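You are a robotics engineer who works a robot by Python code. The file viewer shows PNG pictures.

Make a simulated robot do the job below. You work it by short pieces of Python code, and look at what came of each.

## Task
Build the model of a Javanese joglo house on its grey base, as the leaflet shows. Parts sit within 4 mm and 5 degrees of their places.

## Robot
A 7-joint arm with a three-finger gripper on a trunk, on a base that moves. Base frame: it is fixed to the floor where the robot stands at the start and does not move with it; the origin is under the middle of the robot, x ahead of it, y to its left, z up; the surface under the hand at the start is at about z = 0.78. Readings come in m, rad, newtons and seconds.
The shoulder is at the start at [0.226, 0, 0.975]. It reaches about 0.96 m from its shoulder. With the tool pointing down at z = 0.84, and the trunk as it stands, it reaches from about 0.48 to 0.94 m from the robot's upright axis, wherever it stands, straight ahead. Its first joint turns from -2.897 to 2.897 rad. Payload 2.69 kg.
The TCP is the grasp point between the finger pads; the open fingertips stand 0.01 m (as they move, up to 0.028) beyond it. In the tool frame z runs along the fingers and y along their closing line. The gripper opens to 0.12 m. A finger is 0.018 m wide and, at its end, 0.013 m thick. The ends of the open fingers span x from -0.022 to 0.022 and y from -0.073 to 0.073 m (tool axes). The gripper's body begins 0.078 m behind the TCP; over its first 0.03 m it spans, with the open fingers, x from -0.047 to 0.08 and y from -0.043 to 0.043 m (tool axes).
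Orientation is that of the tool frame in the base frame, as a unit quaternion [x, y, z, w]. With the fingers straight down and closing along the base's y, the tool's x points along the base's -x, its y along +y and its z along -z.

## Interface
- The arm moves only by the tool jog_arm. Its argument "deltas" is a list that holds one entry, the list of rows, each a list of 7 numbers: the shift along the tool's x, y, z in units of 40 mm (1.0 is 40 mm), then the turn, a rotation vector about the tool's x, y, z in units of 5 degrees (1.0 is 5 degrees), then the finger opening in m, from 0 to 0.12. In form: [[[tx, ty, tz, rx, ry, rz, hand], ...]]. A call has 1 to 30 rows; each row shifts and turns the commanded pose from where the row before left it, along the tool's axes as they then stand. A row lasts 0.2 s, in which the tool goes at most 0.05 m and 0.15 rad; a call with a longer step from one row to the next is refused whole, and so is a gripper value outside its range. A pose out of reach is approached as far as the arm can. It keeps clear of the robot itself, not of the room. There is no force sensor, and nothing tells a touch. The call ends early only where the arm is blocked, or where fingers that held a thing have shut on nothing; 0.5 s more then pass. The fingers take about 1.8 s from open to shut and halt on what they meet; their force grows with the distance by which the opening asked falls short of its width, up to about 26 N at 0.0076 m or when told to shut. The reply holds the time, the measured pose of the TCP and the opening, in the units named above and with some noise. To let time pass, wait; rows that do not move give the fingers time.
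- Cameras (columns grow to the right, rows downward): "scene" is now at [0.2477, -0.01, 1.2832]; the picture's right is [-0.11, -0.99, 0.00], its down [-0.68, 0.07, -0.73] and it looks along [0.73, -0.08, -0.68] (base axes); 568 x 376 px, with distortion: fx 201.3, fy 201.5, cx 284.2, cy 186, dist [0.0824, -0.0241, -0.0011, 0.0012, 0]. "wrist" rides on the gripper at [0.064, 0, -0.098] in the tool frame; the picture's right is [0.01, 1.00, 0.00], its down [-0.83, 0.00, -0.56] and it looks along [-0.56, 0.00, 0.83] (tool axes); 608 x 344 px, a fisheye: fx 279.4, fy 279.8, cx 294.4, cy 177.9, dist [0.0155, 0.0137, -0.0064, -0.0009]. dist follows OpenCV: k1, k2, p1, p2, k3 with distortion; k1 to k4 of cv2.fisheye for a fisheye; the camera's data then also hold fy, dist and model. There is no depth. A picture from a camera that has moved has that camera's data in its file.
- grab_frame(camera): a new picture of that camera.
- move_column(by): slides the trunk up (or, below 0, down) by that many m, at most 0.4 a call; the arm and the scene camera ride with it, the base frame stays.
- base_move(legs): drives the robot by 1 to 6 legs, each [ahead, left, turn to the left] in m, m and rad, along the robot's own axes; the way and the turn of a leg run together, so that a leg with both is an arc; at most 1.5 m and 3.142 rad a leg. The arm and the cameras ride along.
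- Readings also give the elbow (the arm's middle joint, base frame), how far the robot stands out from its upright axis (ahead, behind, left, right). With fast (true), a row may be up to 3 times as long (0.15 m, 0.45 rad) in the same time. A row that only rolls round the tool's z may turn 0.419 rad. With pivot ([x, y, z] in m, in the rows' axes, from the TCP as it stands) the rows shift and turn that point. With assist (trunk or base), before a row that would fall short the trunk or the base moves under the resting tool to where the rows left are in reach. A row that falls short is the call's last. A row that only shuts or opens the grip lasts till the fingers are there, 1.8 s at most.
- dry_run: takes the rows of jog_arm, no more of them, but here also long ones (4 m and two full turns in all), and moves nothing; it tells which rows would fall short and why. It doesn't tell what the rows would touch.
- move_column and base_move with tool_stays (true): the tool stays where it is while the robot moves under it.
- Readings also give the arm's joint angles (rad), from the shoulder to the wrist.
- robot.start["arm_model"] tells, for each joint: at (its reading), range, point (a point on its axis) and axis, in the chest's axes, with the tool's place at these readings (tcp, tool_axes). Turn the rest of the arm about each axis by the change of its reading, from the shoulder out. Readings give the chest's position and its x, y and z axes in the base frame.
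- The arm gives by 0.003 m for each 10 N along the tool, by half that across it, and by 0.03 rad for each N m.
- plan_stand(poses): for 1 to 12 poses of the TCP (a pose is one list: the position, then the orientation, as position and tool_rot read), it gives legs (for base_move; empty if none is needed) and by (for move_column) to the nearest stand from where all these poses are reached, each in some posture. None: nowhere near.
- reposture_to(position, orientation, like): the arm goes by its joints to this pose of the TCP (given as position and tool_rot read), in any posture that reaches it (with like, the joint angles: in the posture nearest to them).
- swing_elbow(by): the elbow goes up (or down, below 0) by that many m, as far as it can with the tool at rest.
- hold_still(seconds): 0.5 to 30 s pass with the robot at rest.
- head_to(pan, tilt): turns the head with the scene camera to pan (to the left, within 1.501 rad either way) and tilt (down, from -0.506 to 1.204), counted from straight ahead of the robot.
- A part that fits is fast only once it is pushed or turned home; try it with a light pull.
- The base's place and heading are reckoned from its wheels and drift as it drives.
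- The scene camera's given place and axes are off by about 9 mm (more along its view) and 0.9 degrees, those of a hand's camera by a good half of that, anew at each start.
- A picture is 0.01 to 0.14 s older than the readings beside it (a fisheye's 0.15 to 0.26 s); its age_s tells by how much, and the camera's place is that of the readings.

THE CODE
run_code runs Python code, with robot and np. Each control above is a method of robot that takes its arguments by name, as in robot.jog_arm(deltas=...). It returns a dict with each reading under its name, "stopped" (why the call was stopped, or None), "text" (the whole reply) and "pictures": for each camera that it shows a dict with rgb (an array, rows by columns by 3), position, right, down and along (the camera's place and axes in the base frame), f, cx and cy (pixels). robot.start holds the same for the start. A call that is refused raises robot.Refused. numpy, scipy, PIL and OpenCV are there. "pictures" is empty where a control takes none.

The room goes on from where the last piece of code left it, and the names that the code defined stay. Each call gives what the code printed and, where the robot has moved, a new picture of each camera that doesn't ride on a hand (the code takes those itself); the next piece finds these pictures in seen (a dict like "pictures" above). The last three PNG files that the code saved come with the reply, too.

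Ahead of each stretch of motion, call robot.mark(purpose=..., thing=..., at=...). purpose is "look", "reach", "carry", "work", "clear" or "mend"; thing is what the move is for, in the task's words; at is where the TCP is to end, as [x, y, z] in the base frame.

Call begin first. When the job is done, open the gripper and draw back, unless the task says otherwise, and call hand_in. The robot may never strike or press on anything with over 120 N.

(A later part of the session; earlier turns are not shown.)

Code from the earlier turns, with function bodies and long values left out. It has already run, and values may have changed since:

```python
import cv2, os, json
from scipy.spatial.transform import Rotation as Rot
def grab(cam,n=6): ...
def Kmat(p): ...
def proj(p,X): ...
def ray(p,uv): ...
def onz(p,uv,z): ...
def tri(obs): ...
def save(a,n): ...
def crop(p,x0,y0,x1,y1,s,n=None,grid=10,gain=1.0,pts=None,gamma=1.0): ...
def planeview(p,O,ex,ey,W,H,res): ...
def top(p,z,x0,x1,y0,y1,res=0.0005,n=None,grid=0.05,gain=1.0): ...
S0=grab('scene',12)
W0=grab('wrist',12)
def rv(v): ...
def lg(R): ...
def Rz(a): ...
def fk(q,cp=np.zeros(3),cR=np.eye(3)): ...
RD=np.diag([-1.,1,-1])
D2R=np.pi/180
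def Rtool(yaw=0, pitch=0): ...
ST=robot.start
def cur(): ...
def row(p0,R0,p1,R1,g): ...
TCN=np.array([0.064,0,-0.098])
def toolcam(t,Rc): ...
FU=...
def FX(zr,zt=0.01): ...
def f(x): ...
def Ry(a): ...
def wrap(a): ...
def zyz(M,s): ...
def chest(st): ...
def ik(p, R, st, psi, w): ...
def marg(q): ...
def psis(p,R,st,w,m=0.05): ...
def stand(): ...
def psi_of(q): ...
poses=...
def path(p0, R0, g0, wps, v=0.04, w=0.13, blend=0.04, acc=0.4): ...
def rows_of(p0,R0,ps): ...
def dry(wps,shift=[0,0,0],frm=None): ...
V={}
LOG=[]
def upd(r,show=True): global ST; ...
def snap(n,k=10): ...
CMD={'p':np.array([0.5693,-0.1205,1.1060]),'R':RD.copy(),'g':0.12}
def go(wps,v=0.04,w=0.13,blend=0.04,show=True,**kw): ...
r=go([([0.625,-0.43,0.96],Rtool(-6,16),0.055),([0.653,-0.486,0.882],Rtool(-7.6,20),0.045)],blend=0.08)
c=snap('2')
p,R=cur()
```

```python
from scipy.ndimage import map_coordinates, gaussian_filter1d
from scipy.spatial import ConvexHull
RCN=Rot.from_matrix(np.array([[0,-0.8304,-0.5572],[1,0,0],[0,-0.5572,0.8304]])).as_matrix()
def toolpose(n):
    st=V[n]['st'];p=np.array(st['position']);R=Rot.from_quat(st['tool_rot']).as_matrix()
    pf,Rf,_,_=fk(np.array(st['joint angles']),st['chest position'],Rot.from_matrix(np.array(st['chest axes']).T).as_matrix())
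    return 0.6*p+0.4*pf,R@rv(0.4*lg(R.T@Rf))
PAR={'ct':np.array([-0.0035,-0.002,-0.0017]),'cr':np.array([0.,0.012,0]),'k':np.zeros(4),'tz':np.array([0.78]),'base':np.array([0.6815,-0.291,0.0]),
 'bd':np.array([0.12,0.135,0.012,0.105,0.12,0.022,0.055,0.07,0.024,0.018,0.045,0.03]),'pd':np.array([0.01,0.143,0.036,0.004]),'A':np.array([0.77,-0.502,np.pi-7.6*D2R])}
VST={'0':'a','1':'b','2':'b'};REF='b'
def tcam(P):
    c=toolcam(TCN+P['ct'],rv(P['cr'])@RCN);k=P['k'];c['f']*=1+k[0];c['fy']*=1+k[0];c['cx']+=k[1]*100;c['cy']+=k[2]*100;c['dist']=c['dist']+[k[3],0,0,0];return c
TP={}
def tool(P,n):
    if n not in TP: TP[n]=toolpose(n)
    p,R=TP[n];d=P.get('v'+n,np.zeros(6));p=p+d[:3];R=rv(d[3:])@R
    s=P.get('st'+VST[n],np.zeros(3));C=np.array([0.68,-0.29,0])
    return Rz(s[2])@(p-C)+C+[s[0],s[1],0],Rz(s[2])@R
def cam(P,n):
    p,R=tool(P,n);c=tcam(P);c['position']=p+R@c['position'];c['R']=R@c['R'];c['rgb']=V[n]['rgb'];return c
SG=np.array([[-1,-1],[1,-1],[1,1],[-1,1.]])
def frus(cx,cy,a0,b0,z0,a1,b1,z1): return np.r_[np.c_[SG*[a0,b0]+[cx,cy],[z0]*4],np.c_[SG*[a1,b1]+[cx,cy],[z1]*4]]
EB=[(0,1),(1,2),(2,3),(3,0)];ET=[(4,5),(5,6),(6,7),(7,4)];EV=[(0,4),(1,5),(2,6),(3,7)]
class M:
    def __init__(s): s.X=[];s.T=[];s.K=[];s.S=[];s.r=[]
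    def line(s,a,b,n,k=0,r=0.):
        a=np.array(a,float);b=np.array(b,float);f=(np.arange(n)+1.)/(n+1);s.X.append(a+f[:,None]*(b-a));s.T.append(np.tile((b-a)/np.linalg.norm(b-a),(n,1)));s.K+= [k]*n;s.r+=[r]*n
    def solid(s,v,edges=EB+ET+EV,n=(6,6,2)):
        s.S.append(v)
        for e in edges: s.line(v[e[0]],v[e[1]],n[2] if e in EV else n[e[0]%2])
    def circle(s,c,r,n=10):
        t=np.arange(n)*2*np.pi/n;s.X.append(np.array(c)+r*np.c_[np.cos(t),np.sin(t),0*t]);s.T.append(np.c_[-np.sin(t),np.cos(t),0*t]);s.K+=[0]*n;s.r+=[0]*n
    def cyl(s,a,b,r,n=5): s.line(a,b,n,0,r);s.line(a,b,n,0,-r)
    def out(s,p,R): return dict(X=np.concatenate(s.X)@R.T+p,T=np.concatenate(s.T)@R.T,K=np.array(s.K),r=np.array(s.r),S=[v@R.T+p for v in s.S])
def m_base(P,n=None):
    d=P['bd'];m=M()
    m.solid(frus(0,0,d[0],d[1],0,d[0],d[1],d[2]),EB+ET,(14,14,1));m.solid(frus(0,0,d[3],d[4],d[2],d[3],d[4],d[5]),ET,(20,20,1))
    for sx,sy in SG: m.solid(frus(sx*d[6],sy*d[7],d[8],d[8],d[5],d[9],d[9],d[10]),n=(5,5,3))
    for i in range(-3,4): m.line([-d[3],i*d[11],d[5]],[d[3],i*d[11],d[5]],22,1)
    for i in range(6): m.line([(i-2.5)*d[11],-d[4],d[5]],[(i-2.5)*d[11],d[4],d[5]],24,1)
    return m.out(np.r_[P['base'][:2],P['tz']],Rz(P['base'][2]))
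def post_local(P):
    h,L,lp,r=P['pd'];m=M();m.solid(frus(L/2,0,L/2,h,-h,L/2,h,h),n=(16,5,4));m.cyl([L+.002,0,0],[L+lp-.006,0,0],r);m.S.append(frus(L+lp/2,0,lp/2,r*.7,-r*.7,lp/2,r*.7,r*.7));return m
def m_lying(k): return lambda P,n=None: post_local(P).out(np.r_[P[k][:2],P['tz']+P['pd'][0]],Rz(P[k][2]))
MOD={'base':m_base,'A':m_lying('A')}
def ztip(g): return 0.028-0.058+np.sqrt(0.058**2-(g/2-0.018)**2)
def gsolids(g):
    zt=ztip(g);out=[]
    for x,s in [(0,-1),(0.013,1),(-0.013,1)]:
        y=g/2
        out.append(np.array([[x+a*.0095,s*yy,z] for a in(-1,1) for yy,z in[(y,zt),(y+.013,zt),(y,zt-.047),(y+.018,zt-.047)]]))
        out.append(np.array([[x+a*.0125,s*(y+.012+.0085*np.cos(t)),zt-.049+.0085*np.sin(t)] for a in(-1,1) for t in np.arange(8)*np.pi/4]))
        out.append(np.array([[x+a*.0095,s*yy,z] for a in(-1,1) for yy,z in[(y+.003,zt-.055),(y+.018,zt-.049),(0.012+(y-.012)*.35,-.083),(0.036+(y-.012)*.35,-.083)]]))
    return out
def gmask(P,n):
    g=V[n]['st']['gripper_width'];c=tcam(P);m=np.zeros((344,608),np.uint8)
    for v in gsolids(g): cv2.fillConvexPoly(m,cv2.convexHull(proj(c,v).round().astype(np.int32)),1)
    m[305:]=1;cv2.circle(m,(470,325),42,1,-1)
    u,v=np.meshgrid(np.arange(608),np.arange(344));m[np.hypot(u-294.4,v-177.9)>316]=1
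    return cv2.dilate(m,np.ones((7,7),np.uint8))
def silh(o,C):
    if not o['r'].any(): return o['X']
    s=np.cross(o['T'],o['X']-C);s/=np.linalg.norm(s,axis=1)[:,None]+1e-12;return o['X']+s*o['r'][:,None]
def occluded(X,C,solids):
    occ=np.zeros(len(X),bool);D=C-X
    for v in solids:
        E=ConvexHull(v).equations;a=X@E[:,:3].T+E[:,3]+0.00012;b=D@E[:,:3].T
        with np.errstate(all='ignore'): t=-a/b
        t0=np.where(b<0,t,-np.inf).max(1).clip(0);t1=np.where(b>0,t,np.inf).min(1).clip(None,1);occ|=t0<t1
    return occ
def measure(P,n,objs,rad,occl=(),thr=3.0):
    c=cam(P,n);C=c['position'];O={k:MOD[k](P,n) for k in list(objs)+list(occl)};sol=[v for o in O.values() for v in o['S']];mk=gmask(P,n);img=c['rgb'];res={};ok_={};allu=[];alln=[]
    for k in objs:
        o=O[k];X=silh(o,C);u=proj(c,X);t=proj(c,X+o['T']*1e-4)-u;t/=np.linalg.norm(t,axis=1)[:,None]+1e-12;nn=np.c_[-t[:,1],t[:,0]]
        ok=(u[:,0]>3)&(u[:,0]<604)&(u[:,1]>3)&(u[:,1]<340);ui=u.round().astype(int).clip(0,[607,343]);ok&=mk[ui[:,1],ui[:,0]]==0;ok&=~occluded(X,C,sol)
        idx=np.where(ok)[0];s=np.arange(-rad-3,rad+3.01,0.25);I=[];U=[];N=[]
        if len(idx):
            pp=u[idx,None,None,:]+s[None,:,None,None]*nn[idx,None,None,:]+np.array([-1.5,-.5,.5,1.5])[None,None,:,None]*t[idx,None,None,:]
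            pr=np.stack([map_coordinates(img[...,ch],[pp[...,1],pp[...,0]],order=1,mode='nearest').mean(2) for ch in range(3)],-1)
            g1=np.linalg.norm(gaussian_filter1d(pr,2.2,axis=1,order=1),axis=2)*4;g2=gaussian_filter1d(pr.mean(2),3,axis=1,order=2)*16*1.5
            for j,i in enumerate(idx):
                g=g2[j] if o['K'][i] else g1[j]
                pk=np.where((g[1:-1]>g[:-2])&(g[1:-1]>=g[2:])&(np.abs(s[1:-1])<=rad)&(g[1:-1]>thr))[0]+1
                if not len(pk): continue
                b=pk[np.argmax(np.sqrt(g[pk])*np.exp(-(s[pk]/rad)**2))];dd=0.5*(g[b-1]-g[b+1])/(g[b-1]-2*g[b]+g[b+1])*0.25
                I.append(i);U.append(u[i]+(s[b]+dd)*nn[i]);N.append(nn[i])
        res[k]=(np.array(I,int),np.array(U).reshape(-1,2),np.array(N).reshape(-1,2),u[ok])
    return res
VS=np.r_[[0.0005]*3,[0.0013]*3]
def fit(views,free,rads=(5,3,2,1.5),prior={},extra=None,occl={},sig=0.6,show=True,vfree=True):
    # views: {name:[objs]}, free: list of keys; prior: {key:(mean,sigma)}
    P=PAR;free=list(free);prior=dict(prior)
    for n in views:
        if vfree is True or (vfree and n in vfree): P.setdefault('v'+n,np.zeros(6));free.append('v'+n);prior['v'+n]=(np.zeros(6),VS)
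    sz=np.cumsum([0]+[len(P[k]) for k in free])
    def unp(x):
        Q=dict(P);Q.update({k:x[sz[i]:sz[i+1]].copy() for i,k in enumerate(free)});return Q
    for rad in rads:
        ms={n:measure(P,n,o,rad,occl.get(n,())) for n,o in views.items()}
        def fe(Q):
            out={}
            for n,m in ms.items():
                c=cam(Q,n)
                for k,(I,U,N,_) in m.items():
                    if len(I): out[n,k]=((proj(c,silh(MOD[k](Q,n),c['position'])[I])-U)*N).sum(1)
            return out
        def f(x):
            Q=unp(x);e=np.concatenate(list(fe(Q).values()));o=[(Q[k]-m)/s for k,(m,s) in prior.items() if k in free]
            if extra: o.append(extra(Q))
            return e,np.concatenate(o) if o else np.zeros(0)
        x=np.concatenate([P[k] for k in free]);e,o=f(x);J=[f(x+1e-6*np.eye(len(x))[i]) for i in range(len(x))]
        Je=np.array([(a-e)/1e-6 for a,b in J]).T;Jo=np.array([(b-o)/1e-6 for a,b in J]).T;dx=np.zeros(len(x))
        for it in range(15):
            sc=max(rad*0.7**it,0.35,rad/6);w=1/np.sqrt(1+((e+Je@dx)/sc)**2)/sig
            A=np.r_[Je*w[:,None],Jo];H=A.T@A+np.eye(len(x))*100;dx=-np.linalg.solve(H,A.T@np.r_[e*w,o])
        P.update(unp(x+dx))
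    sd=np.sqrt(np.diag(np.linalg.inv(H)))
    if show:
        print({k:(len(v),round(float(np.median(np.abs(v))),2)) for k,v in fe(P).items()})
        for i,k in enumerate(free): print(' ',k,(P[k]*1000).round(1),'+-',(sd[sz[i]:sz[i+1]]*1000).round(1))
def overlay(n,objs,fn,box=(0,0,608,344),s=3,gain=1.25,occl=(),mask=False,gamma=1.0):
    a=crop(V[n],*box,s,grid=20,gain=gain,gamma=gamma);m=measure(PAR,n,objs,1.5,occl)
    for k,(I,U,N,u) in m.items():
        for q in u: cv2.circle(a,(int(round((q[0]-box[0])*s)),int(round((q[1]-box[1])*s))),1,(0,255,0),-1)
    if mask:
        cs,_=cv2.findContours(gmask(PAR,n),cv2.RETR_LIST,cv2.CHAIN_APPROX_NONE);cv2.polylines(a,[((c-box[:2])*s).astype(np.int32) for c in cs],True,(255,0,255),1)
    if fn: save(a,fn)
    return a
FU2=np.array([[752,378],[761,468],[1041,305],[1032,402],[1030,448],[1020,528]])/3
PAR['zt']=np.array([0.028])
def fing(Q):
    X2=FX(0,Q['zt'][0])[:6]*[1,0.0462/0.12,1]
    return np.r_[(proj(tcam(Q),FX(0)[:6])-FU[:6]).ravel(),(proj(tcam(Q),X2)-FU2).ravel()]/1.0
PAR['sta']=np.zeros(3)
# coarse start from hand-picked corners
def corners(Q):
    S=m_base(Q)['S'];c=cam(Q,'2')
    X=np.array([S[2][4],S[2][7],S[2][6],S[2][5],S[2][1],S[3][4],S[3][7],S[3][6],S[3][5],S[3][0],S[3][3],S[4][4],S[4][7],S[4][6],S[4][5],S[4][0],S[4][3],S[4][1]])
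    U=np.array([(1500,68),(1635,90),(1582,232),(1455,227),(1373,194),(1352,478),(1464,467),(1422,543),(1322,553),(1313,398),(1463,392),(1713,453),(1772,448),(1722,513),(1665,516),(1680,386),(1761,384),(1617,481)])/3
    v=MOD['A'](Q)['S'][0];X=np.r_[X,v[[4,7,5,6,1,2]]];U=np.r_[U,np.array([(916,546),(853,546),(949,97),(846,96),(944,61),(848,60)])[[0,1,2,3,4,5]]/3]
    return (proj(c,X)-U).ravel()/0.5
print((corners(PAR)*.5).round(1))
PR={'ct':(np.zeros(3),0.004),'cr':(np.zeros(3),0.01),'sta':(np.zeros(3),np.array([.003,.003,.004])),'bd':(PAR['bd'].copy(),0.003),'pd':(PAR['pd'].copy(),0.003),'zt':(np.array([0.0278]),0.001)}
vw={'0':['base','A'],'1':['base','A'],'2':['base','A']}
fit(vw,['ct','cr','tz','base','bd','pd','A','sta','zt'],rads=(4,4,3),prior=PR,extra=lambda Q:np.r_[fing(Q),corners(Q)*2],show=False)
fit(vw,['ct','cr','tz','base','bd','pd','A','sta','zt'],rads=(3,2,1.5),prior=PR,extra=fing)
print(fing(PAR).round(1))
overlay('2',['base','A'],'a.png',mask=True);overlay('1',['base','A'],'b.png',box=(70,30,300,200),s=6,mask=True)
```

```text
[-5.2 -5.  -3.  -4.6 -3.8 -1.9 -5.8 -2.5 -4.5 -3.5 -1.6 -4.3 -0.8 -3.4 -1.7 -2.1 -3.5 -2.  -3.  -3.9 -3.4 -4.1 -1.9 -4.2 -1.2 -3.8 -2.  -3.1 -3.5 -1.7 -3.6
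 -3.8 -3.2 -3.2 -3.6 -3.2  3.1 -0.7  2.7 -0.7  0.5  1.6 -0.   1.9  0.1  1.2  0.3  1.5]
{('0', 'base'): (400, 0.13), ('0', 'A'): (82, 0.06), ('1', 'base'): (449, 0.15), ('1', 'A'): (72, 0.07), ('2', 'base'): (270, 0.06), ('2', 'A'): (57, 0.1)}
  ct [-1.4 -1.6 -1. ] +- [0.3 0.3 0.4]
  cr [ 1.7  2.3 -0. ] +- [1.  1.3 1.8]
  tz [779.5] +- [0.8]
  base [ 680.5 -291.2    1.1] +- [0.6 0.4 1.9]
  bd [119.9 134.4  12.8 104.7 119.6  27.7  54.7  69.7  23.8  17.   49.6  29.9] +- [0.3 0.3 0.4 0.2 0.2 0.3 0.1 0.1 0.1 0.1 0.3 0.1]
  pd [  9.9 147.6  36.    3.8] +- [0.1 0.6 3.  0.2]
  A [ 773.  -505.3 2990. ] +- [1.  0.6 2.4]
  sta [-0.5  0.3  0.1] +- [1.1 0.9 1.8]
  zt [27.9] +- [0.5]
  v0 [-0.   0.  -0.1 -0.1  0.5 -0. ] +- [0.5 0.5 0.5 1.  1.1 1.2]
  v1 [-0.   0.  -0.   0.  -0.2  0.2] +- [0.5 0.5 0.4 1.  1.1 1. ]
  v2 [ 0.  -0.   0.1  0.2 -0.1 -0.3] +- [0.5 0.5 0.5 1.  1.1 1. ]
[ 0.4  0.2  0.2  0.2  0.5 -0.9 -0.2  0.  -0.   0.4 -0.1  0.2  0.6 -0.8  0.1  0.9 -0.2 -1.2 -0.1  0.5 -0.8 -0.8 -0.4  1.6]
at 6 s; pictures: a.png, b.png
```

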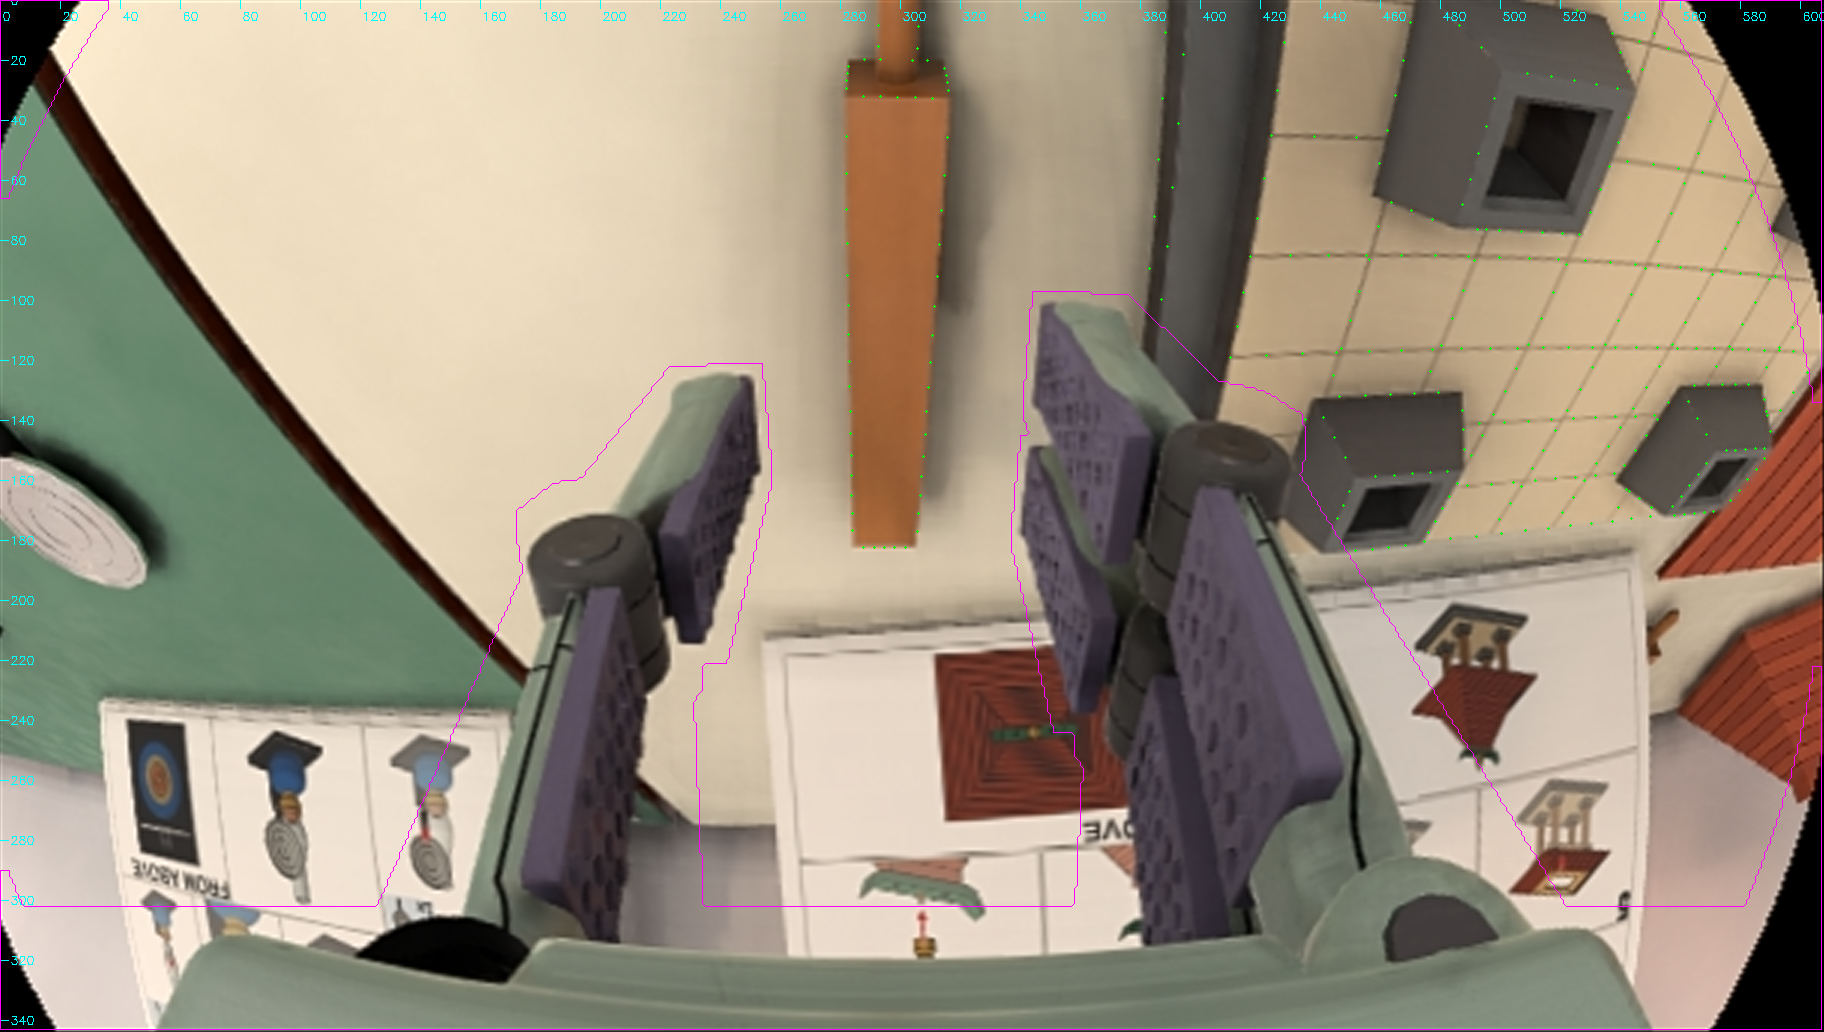

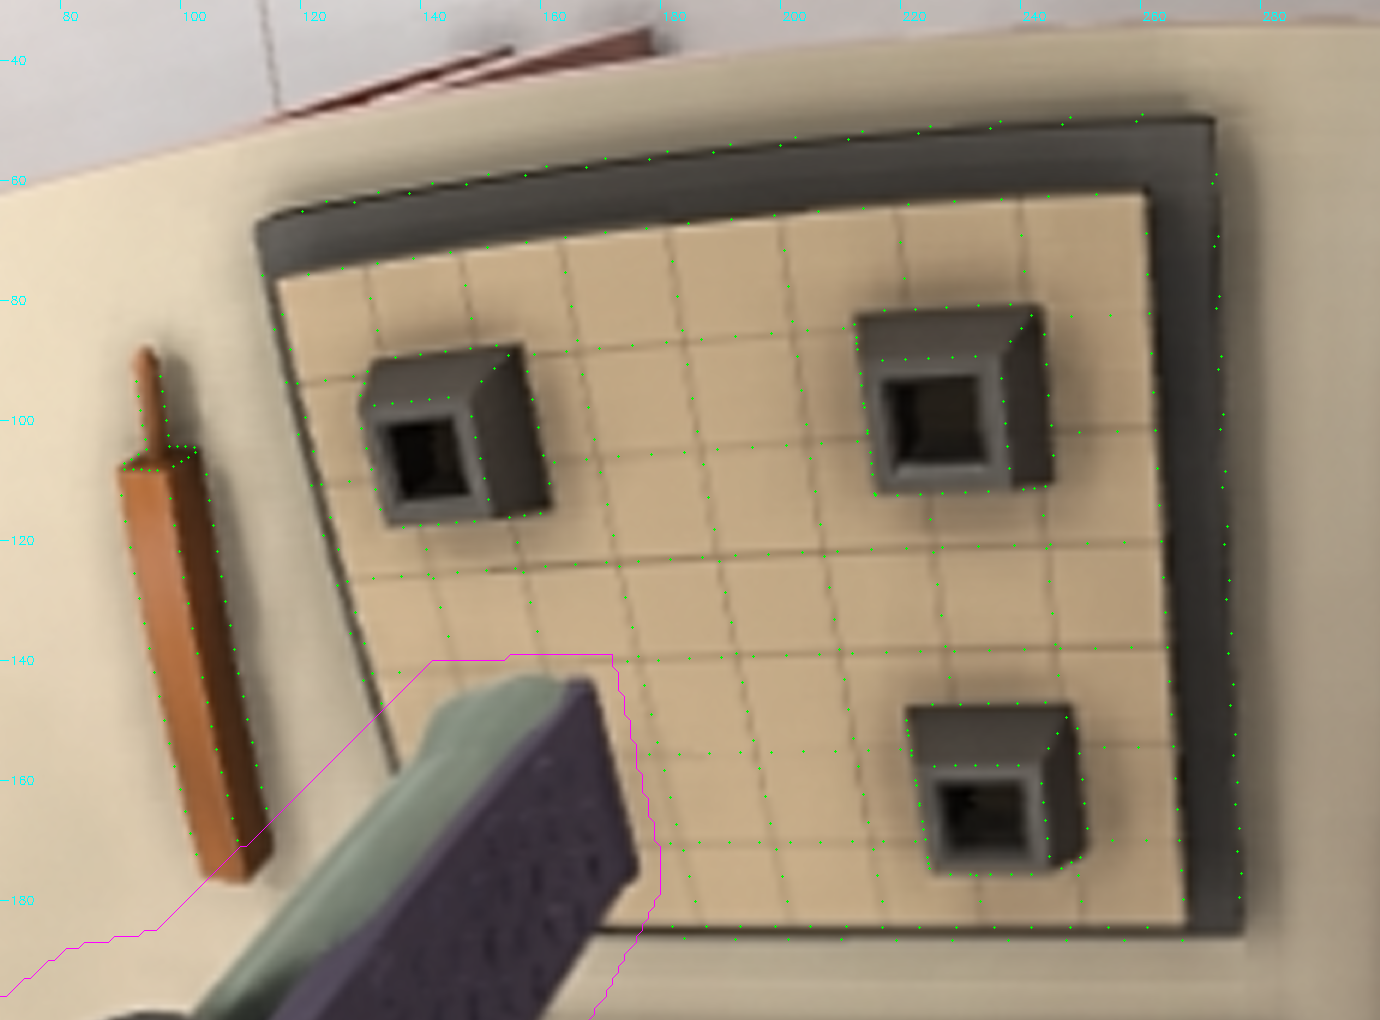

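```python
PR['bd']=(np.array([0.12,0.135,0.013,0.105,0.12,0.028,0.055,0.07,0.024,0.017,0.05,0.03]),np.array([.001,.001,.002,.001,.001,.001,.00005,.00005,.001,.001,.001,.00002]))
PR['pd']=(np.array([0.01,0.148,0.036,0.004]),np.array([.0005,.003,.003,.001]))
fit(vw,['ct','cr','tz','base','bd','pd','A','sta','zt'],rads=(2,1.5),prior=PR,extra=fing)
c=cam(PAR,'2');top(c,PAR['tz'][0]+PAR['bd'][10],0.595,0.655,-0.39,-0.33,0.0001,'a.png',grid=0.01,gain=2)
def sync(n): CMD['p'],CMD['R']=tool(PAR,n)
def post_grasp(k,al=20,d=0.085,clr=0.002):
    a=np.array([np.cos(PAR[k][2]),np.sin(PAR[k][2]),0]);R=Rtool(PAR[k][2]/D2R-180,al);tz=PAR['tz'][0]
    C=np.r_[PAR[k][:2],tz+0.01]+d*a;z=tz+clr+0.028*np.cos(al*D2R)+0.022*np.sin(al*D2R)
    return C+R[:,2]*(z-C[2])/R[2,2],R
pg,Rg=post_grasp('A');print(pg,tool(PAR,'2')[0]);print(dry([(pg,Rg)]))
sync('2');robot.mark(purpose='reach',thing='post right of the base',at=pg.tolist())
r=go([(pg,Rg,0.036)],v=0.025)
c=snap('3');VST['3']='b'
fit({'3':['base','A']},[],rads=(4,2,1.5));print(tool(PAR,'3')[0]-pg,lg(tool(PAR,'3')[1]@Rg.T)/D2R)
overlay('3',['base','A'],'b.png',s=2.5)
```

```text
{('0', 'base'): (400, 0.13), ('0', 'A'): (82, 0.07), ('1', 'base'): (449, 0.15), ('1', 'A'): (72, 0.07), ('2', 'base'): (270, 0.06), ('2', 'A'): (57, 0.1)}
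  ct [-1.4 -1.6 -1. ] +- [0.3 0.3 0.4]
  cr [ 1.7  1.7 -0.3] +- [1.  1.3 1.8]
  tz [778.2] +- [0.7]
  base [ 681.1 -291.     1.6] +- [0.5 0.4 1.9]
  bd [120.3 134.8  13.1 105.  120.   28.   55.   70.   23.9  17.   50.   30. ] +- [0.2 0.2 0.4 0.2 0.1 0.3 0.  0.  0.1 0.1 0.3 0. ]
  pd [ 10.  148.5  36.    3.8] +- [0.1 0.5 3.  0.2]
  A [ 774.5 -506.  2990. ] +- [0.9 0.5 2.4]
  sta [-0.8  1.4  0.6] +- [1.1 0.8 1.8]
  zt [27.9] +- [0.5]
  v0 [-0.   0.   0.  -0.1  0.4  0. ] +- [0.5 0.5 0.4 1.  1.1 1.2]
  v1 [-0.1  0.5  0.2  0.4 -0.   0.4] +- [0.5 0.4 0.4 1.  1.1 1. ]
  v2 [ 0.2 -0.5 -0.2 -0.1 -0.1 -0.5] +- [0.5 0.4 0.4 1.  1.1 1. ]
[ 0.6812 -0.4917  0.8141] [ 0.6511 -0.4878  0.8805]
every row is in reach
stopped None | t 7.0 p [ 0.6824 -0.4905  0.8152] g 0.0359 q [ 1.573  1.51  -1.368  1.909 -1.726  1.475 -2.672] psi 100 elbow [0.258, -0.5562, 0.9598] base [0.002, -0.1951, -0.003] chest [0.1253, -0.1971, 0.9755] fk-p [-1.0521 -1.4045  0.1823] [-0.076  -0.0422 -0.0273]
 rows 5 err mm [1.2439 1.2327 1.121 ] deg [-0.3025  0.1535 -0.1085]
{('3', 'base'): (157, 0.09), ('3', 'A'): (1, 0.04)}
  v3 [-1.4 -0.4 -1.2 -1.3  0.5  0.3] +- [0.2 0.1 0.2 0.8 0.9 0.9]
[-0.0005  0.0003  0.    ] [-0.4071  0.1637 -0.1047]
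at 7 s; pictures: scene, a.png, b.png
```

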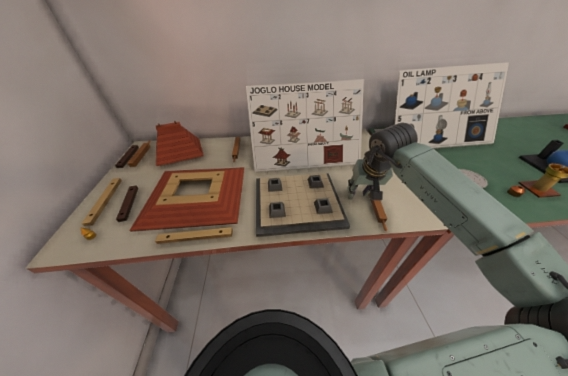

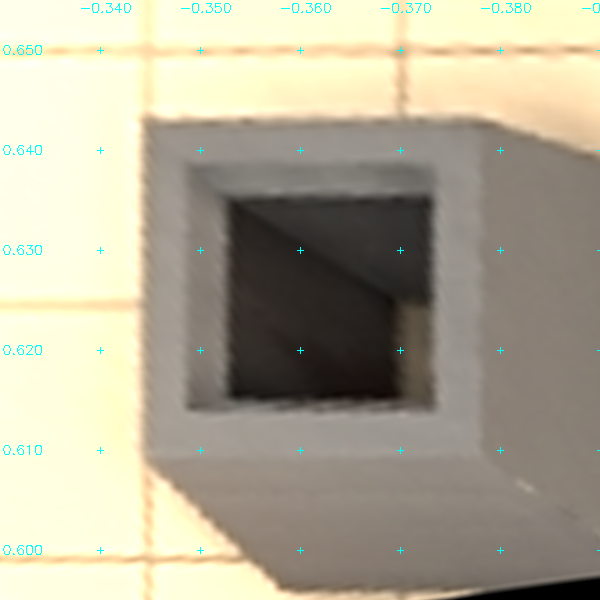

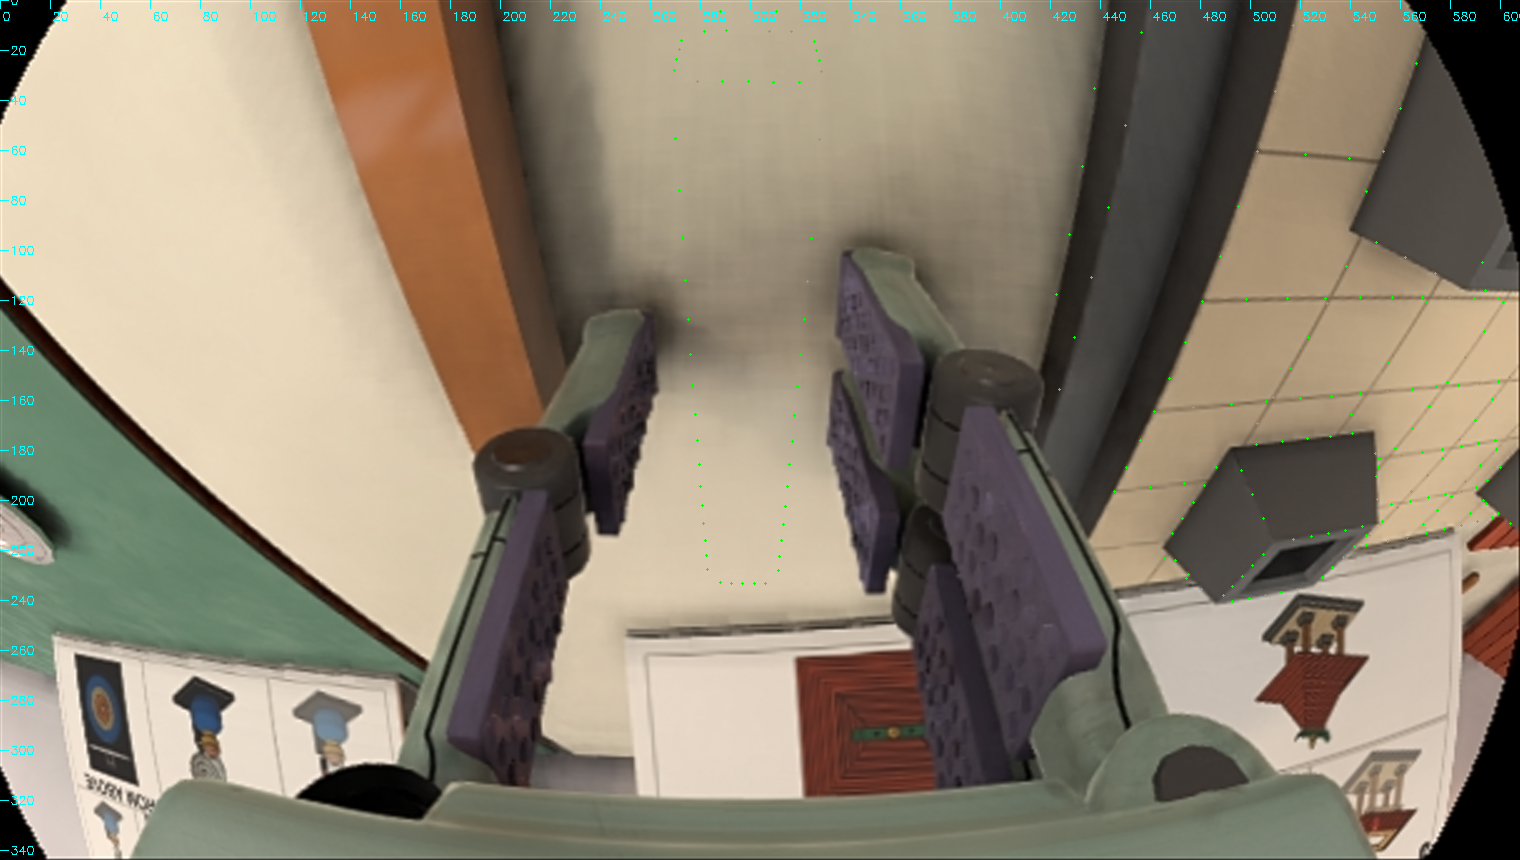

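```python
c=cam(PAR,'3');tz=PAR['tz'][0]
e1=onz(c,np.array([[306,0],[470,440]])/2.5,tz+0.02);e2=onz(c,np.array([[440,0],[540,405]])/2.5,tz+0.02);print(e1,e2)
a=crop(V['s2'],320,140,420,240,7,grid=10,gain=1.4);b=crop(V['s3'],320,140,420,240,7,grid=10,gain=1.4);save(np.hstack([a,b]),'a.png')
save(np.abs(V['s3']['rgb']-V['s2']['rgb']).repeat(2,0).repeat(2,1)*4,'b.png')
top(c,tz+0.02,0.55,0.85,-0.65,-0.4,0.0004,'c.png',gain=1.2)
```

```text
[[ 0.6006 -0.5385  0.7982]
 [ 0.6966 -0.5554  0.7982]] [[ 0.6074 -0.52    0.7982]
 [ 0.6876 -0.5346  0.7982]]
at 7 s; pictures: a.png, b.png, c.png
```

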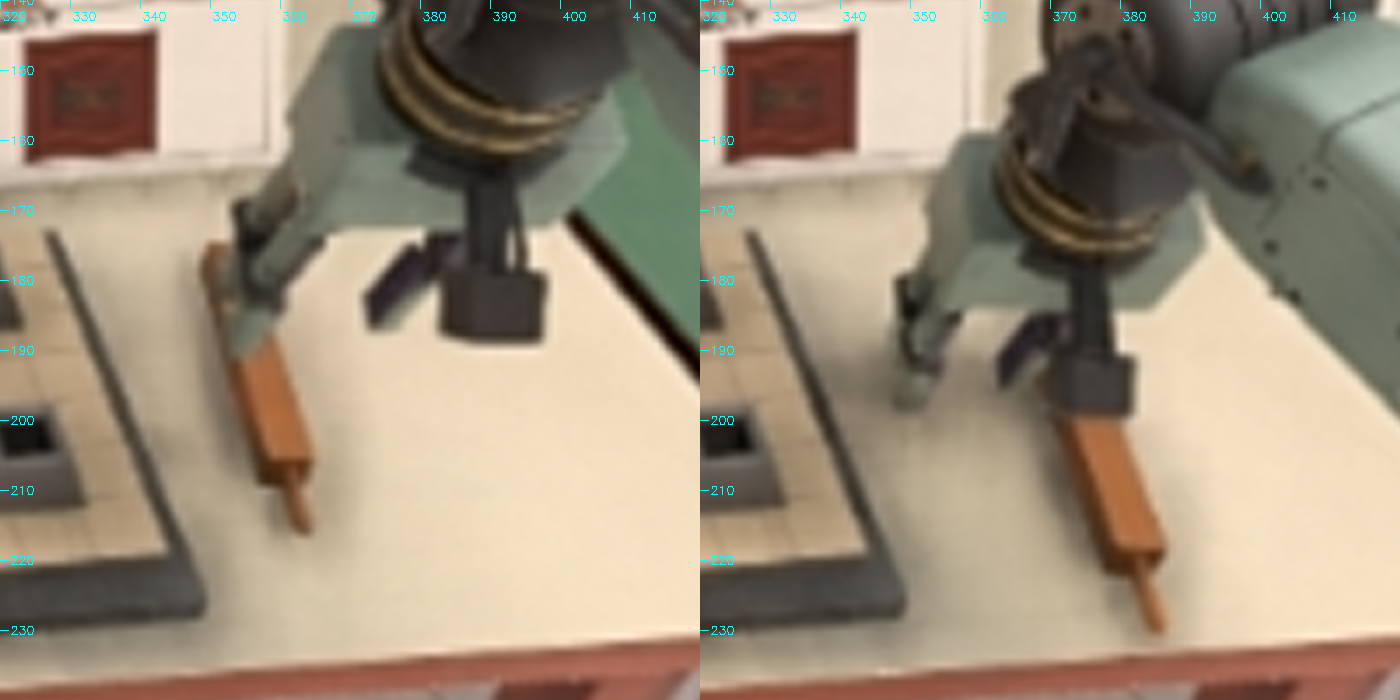

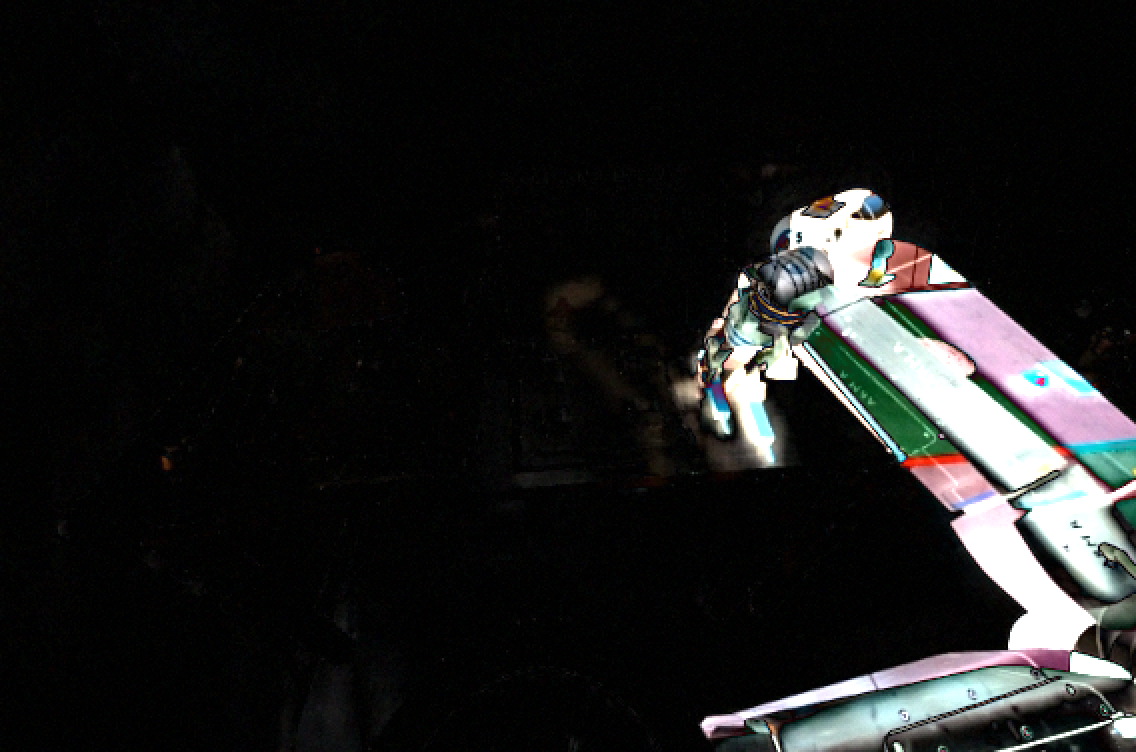

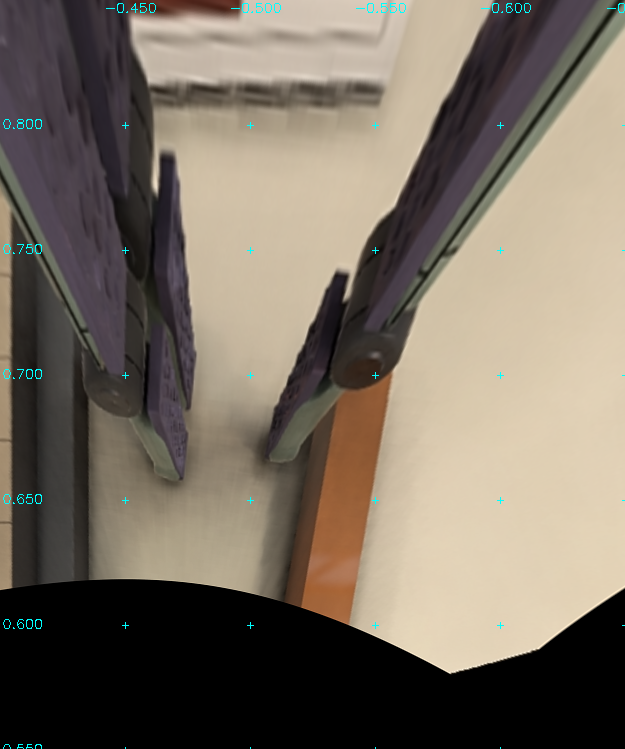

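```python
sh0=np.r_[PAR['A'][:2],0]+0.1485*np.array([np.cos(PAR['A'][2]),np.sin(PAR['A'][2]),0])
dsh=onz(V['s3'],(383,218.5),0.8)-onz(V['s2'],(361.5,205.5),0.8);print(sh0,dsh,sh0+dsh)
xs=sh0[0]+dsh[0];an=np.pi-10.1*D2R;ys=-0.5292+(xs-0.604)*np.tan(an)
PAR['A2']=np.array([xs-0.1485*np.cos(an),ys-0.1485*np.sin(an),an]);MOD['A2']=m_lying('A2')
fit({'3':['base','A2']},['A2'],rads=(4,2),prior={'A2':(PAR['A2'].copy(),np.array([.003,.003,.05]))})
pg,Rg=post_grasp('A2');print(pg);sync('3')
up=CMD['p']+[-0.012,0,0.04];ph=pg-Rg[:,2]*0.05
print(ik(pg,Rg,stand(),100,1),dry([(up,CMD['R']),(ph,Rg),(pg,Rg),(pg+[0,0.01,0.1],Rtool(-8,25)),poses['FRh'],poses['FR']]))
```

```text
[ 0.6277 -0.4836  0.    ] [-0.0556 -0.0418  0.    ] [ 0.5721 -0.5254  0.    ]
{('3', 'base'): (157, 0.09), ('3', 'A2'): (28, 0.09)}
  A2 [ 718.2 -549.8 2969.1] +- [3.  0.6 2.7]
  v3 [-1.4 -0.4 -1.1 -1.3  0.5  0.3] +- [0.2 0.1 0.2 0.8 0.9 0.9]
[ 0.6252 -0.5336  0.8141]
[ 1.7469  1.5    -1.3648  1.9637 -1.6854  1.4629 -2.7695] every row is in reach
at 7 s; pictures: scene
```

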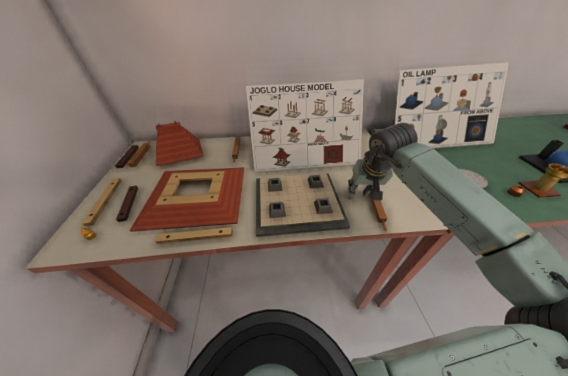

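```python
robot.mark(purpose='mend',thing='post that shifted on the table',at=pg.tolist())
ph=pg-Rg[:,2]*0.035
r=go([(up,None,0.04),(ph+[0,0,0.002],Rg,0.05)],v=0.03,blend=0.015)
c=snap('4');VST['4']='b'
fit({'4':['base','A2'],'3':['base','A2']},['A2'],rads=(6,4,2,1.5))
pg,Rg=post_grasp('A2');print(pg,tool(PAR,'4')[0]-CMD['p'],lg(tool(PAR,'4')[1]@Rg.T)/D2R)
overlay('4',['base','A2'],'b.png',s=2)
```

```text
stopped None | t 8.9 p [ 0.6135 -0.5315  0.8504] g 0.0514 q [ 1.763  1.525 -1.285  1.977 -1.628  1.522 -2.766] psi 101 elbow [0.1893, -0.5564, 0.9705] base [0.002, -0.1951, -0.003] chest [0.1253, -0.1971, 0.9755] fk-p [-0.1203 -0.7992 -0.2012] [ 0.017  -0.1349 -0.1417]
 rows 6 err mm [0.0866 0.059  1.4318] deg [ 0.1209 -0.1263 -0.1145]
{('4', 'base'): (246, 0.1), ('4', 'A2'): (56, 0.13), ('3', 'base'): (157, 0.09), ('3', 'A2'): (28, 0.1)}
  A2 [ 720.6 -550.4 2970.7] +- [0.2 0.2 1.4]
  v4 [-0.3 -0.5 -0.5 -1.1 -1.1  0.5] +- [0.2 0.1 0.2 0.7 0.8 0.8]
  v3 [-1.5 -0.6 -1.  -1.5  0.8  0.6] +- [0.2 0.1 0.1 0.7 0.9 0.8]
[ 0.6276 -0.5343  0.8141] [-0.0002 -0.0007  0.0009] [ 0.0671 -0.2443 -0.2287]
at 9 s; pictures: scene, b.png
```

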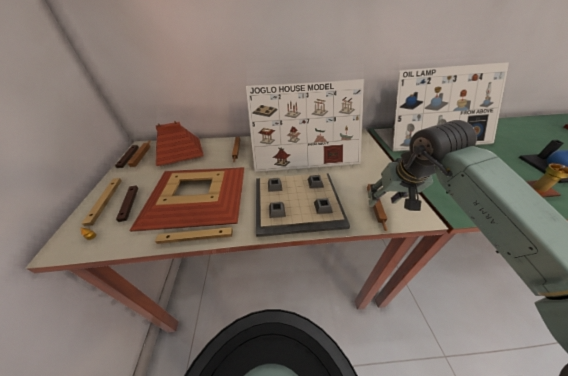

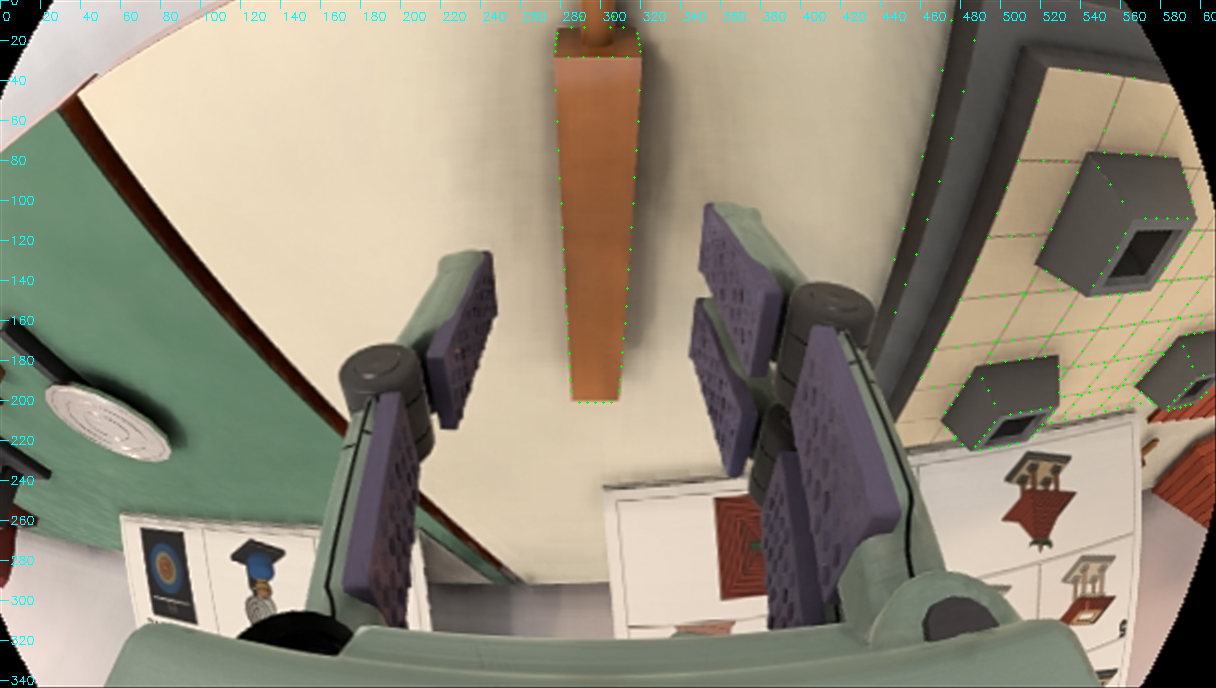

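```python
def seg(*wps,v=0.04,w=0.13,blend=0.04): return ('m',list(wps),v,w,blend)
def grip(g): return ('g',g)
def build(steps):
    p,R,g=CMD['p'],CMD['R'],CMD['g'];rows=[]
    for s in steps:
        if s[0]=='m':
            ps=path(p,R,g,*s[1:]);rows+=rows_of(p,R,ps);p,R,g=ps[-1]
        else: g=s[1];rows.append([0,0,0,0,0,0,g])
    return rows,(p,R,g)
def run(*steps,show=True,**kw):
    rows,(p1,R1,g1)=build(steps)
    for i in range(0,len(rows),30):
        r=upd(robot.jog_arm(deltas=[rows[i:i+30]],**kw),show)
        if r['stopped'] or 'short' in r['text']:
            print(r['text']);CMD['p'],CMD['R']=cur();CMD['g']=g1;raise RuntimeError('stopped')
    CMD.update(p=p1,R=R1,g=g1);p,R=cur()
    print(' rows',len(rows),'err mm',((p-p1)*1000).round(1),'deg',(lg(R@R1.T)/D2R).round(2));return r
def drys(*steps):
    rows,_=build(steps);return len(rows),robot.dry_run(deltas=[rows[:30]])['text']
sync('4');robot.mark(purpose='reach',thing='first post',at=pg.tolist())
run(seg((pg,Rg,0.044),v=0.025),grip(0.0))
c=snap('5');VST['5']='b'
def m_held(k,loc):
    def f(P,n):
        p,R=tool(P,n);return loc(P).out(p+R@P[k][:3],R@rv(P[k][3:]))
    return f
fit({'5':['base']},[],rads=(4,2,1.5));p,R=tool(PAR,'5');print(p-pg)
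PAR['hA']=np.r_[R.T@(np.r_[PAR['A2'][:2],PAR['tz']+0.01]-p),lg(R.T@Rz(PAR['A2'][2])@rv([np.pi,0,0]))];MOD['hA']=m_held('hA',post_local);print(PAR['hA'])
fit({'5':['base','hA']},['hA'],rads=(4,2,1.5),prior={'hA':(PAR['hA'].copy(),np.r_[[.002]*3,[.03]*3])})
overlay('5',['base','hA'],'b.png',s=2)
```

```text
stopped None | t 10.8 p [ 0.6285 -0.5338  0.8137] g 0.0198 q [ 1.731  1.473 -1.347  1.951 -1.698  1.491 -2.78 ] psi 102 elbow [0.2008, -0.5566, 0.9504] base [0.002, -0.1951, -0.003] chest [0.1257, -0.1974, 0.976] fk-p [0.2619 0.1044 0.022 ] [-0.0852 -0.0942 -0.0797]
 rows 4 err mm [ 0.9  0.5 -0.4] deg [0.42 0.32 0.31]
{('5', 'base'): (182, 0.13)}
  v5 [-0.6 -0.6 -0.3 -1.6 -0.2  0.6] +- [0.2 0.2 0.2 0.9 0.9 0.9]
[ 0.0004 -0.     -0.0007]
[-0.0801 -0.0006  0.0554  0.0051  0.3435  0.0047]
{('5', 'base'): (182, 0.13), ('5', 'hA'): (41, 0.11)}
  hA [-80.   -0.5  55.7   6.7 347.8   3.4] +- [ 0.2  0.2  0.3 10.7  3.1  1.8]
  v5 [-0.6 -0.6 -0.3 -1.6 -0.2  0.6] +- [0.2 0.2 0.2 0.9 0.9 0.9]
at 11 s; pictures: scene, b.png
```

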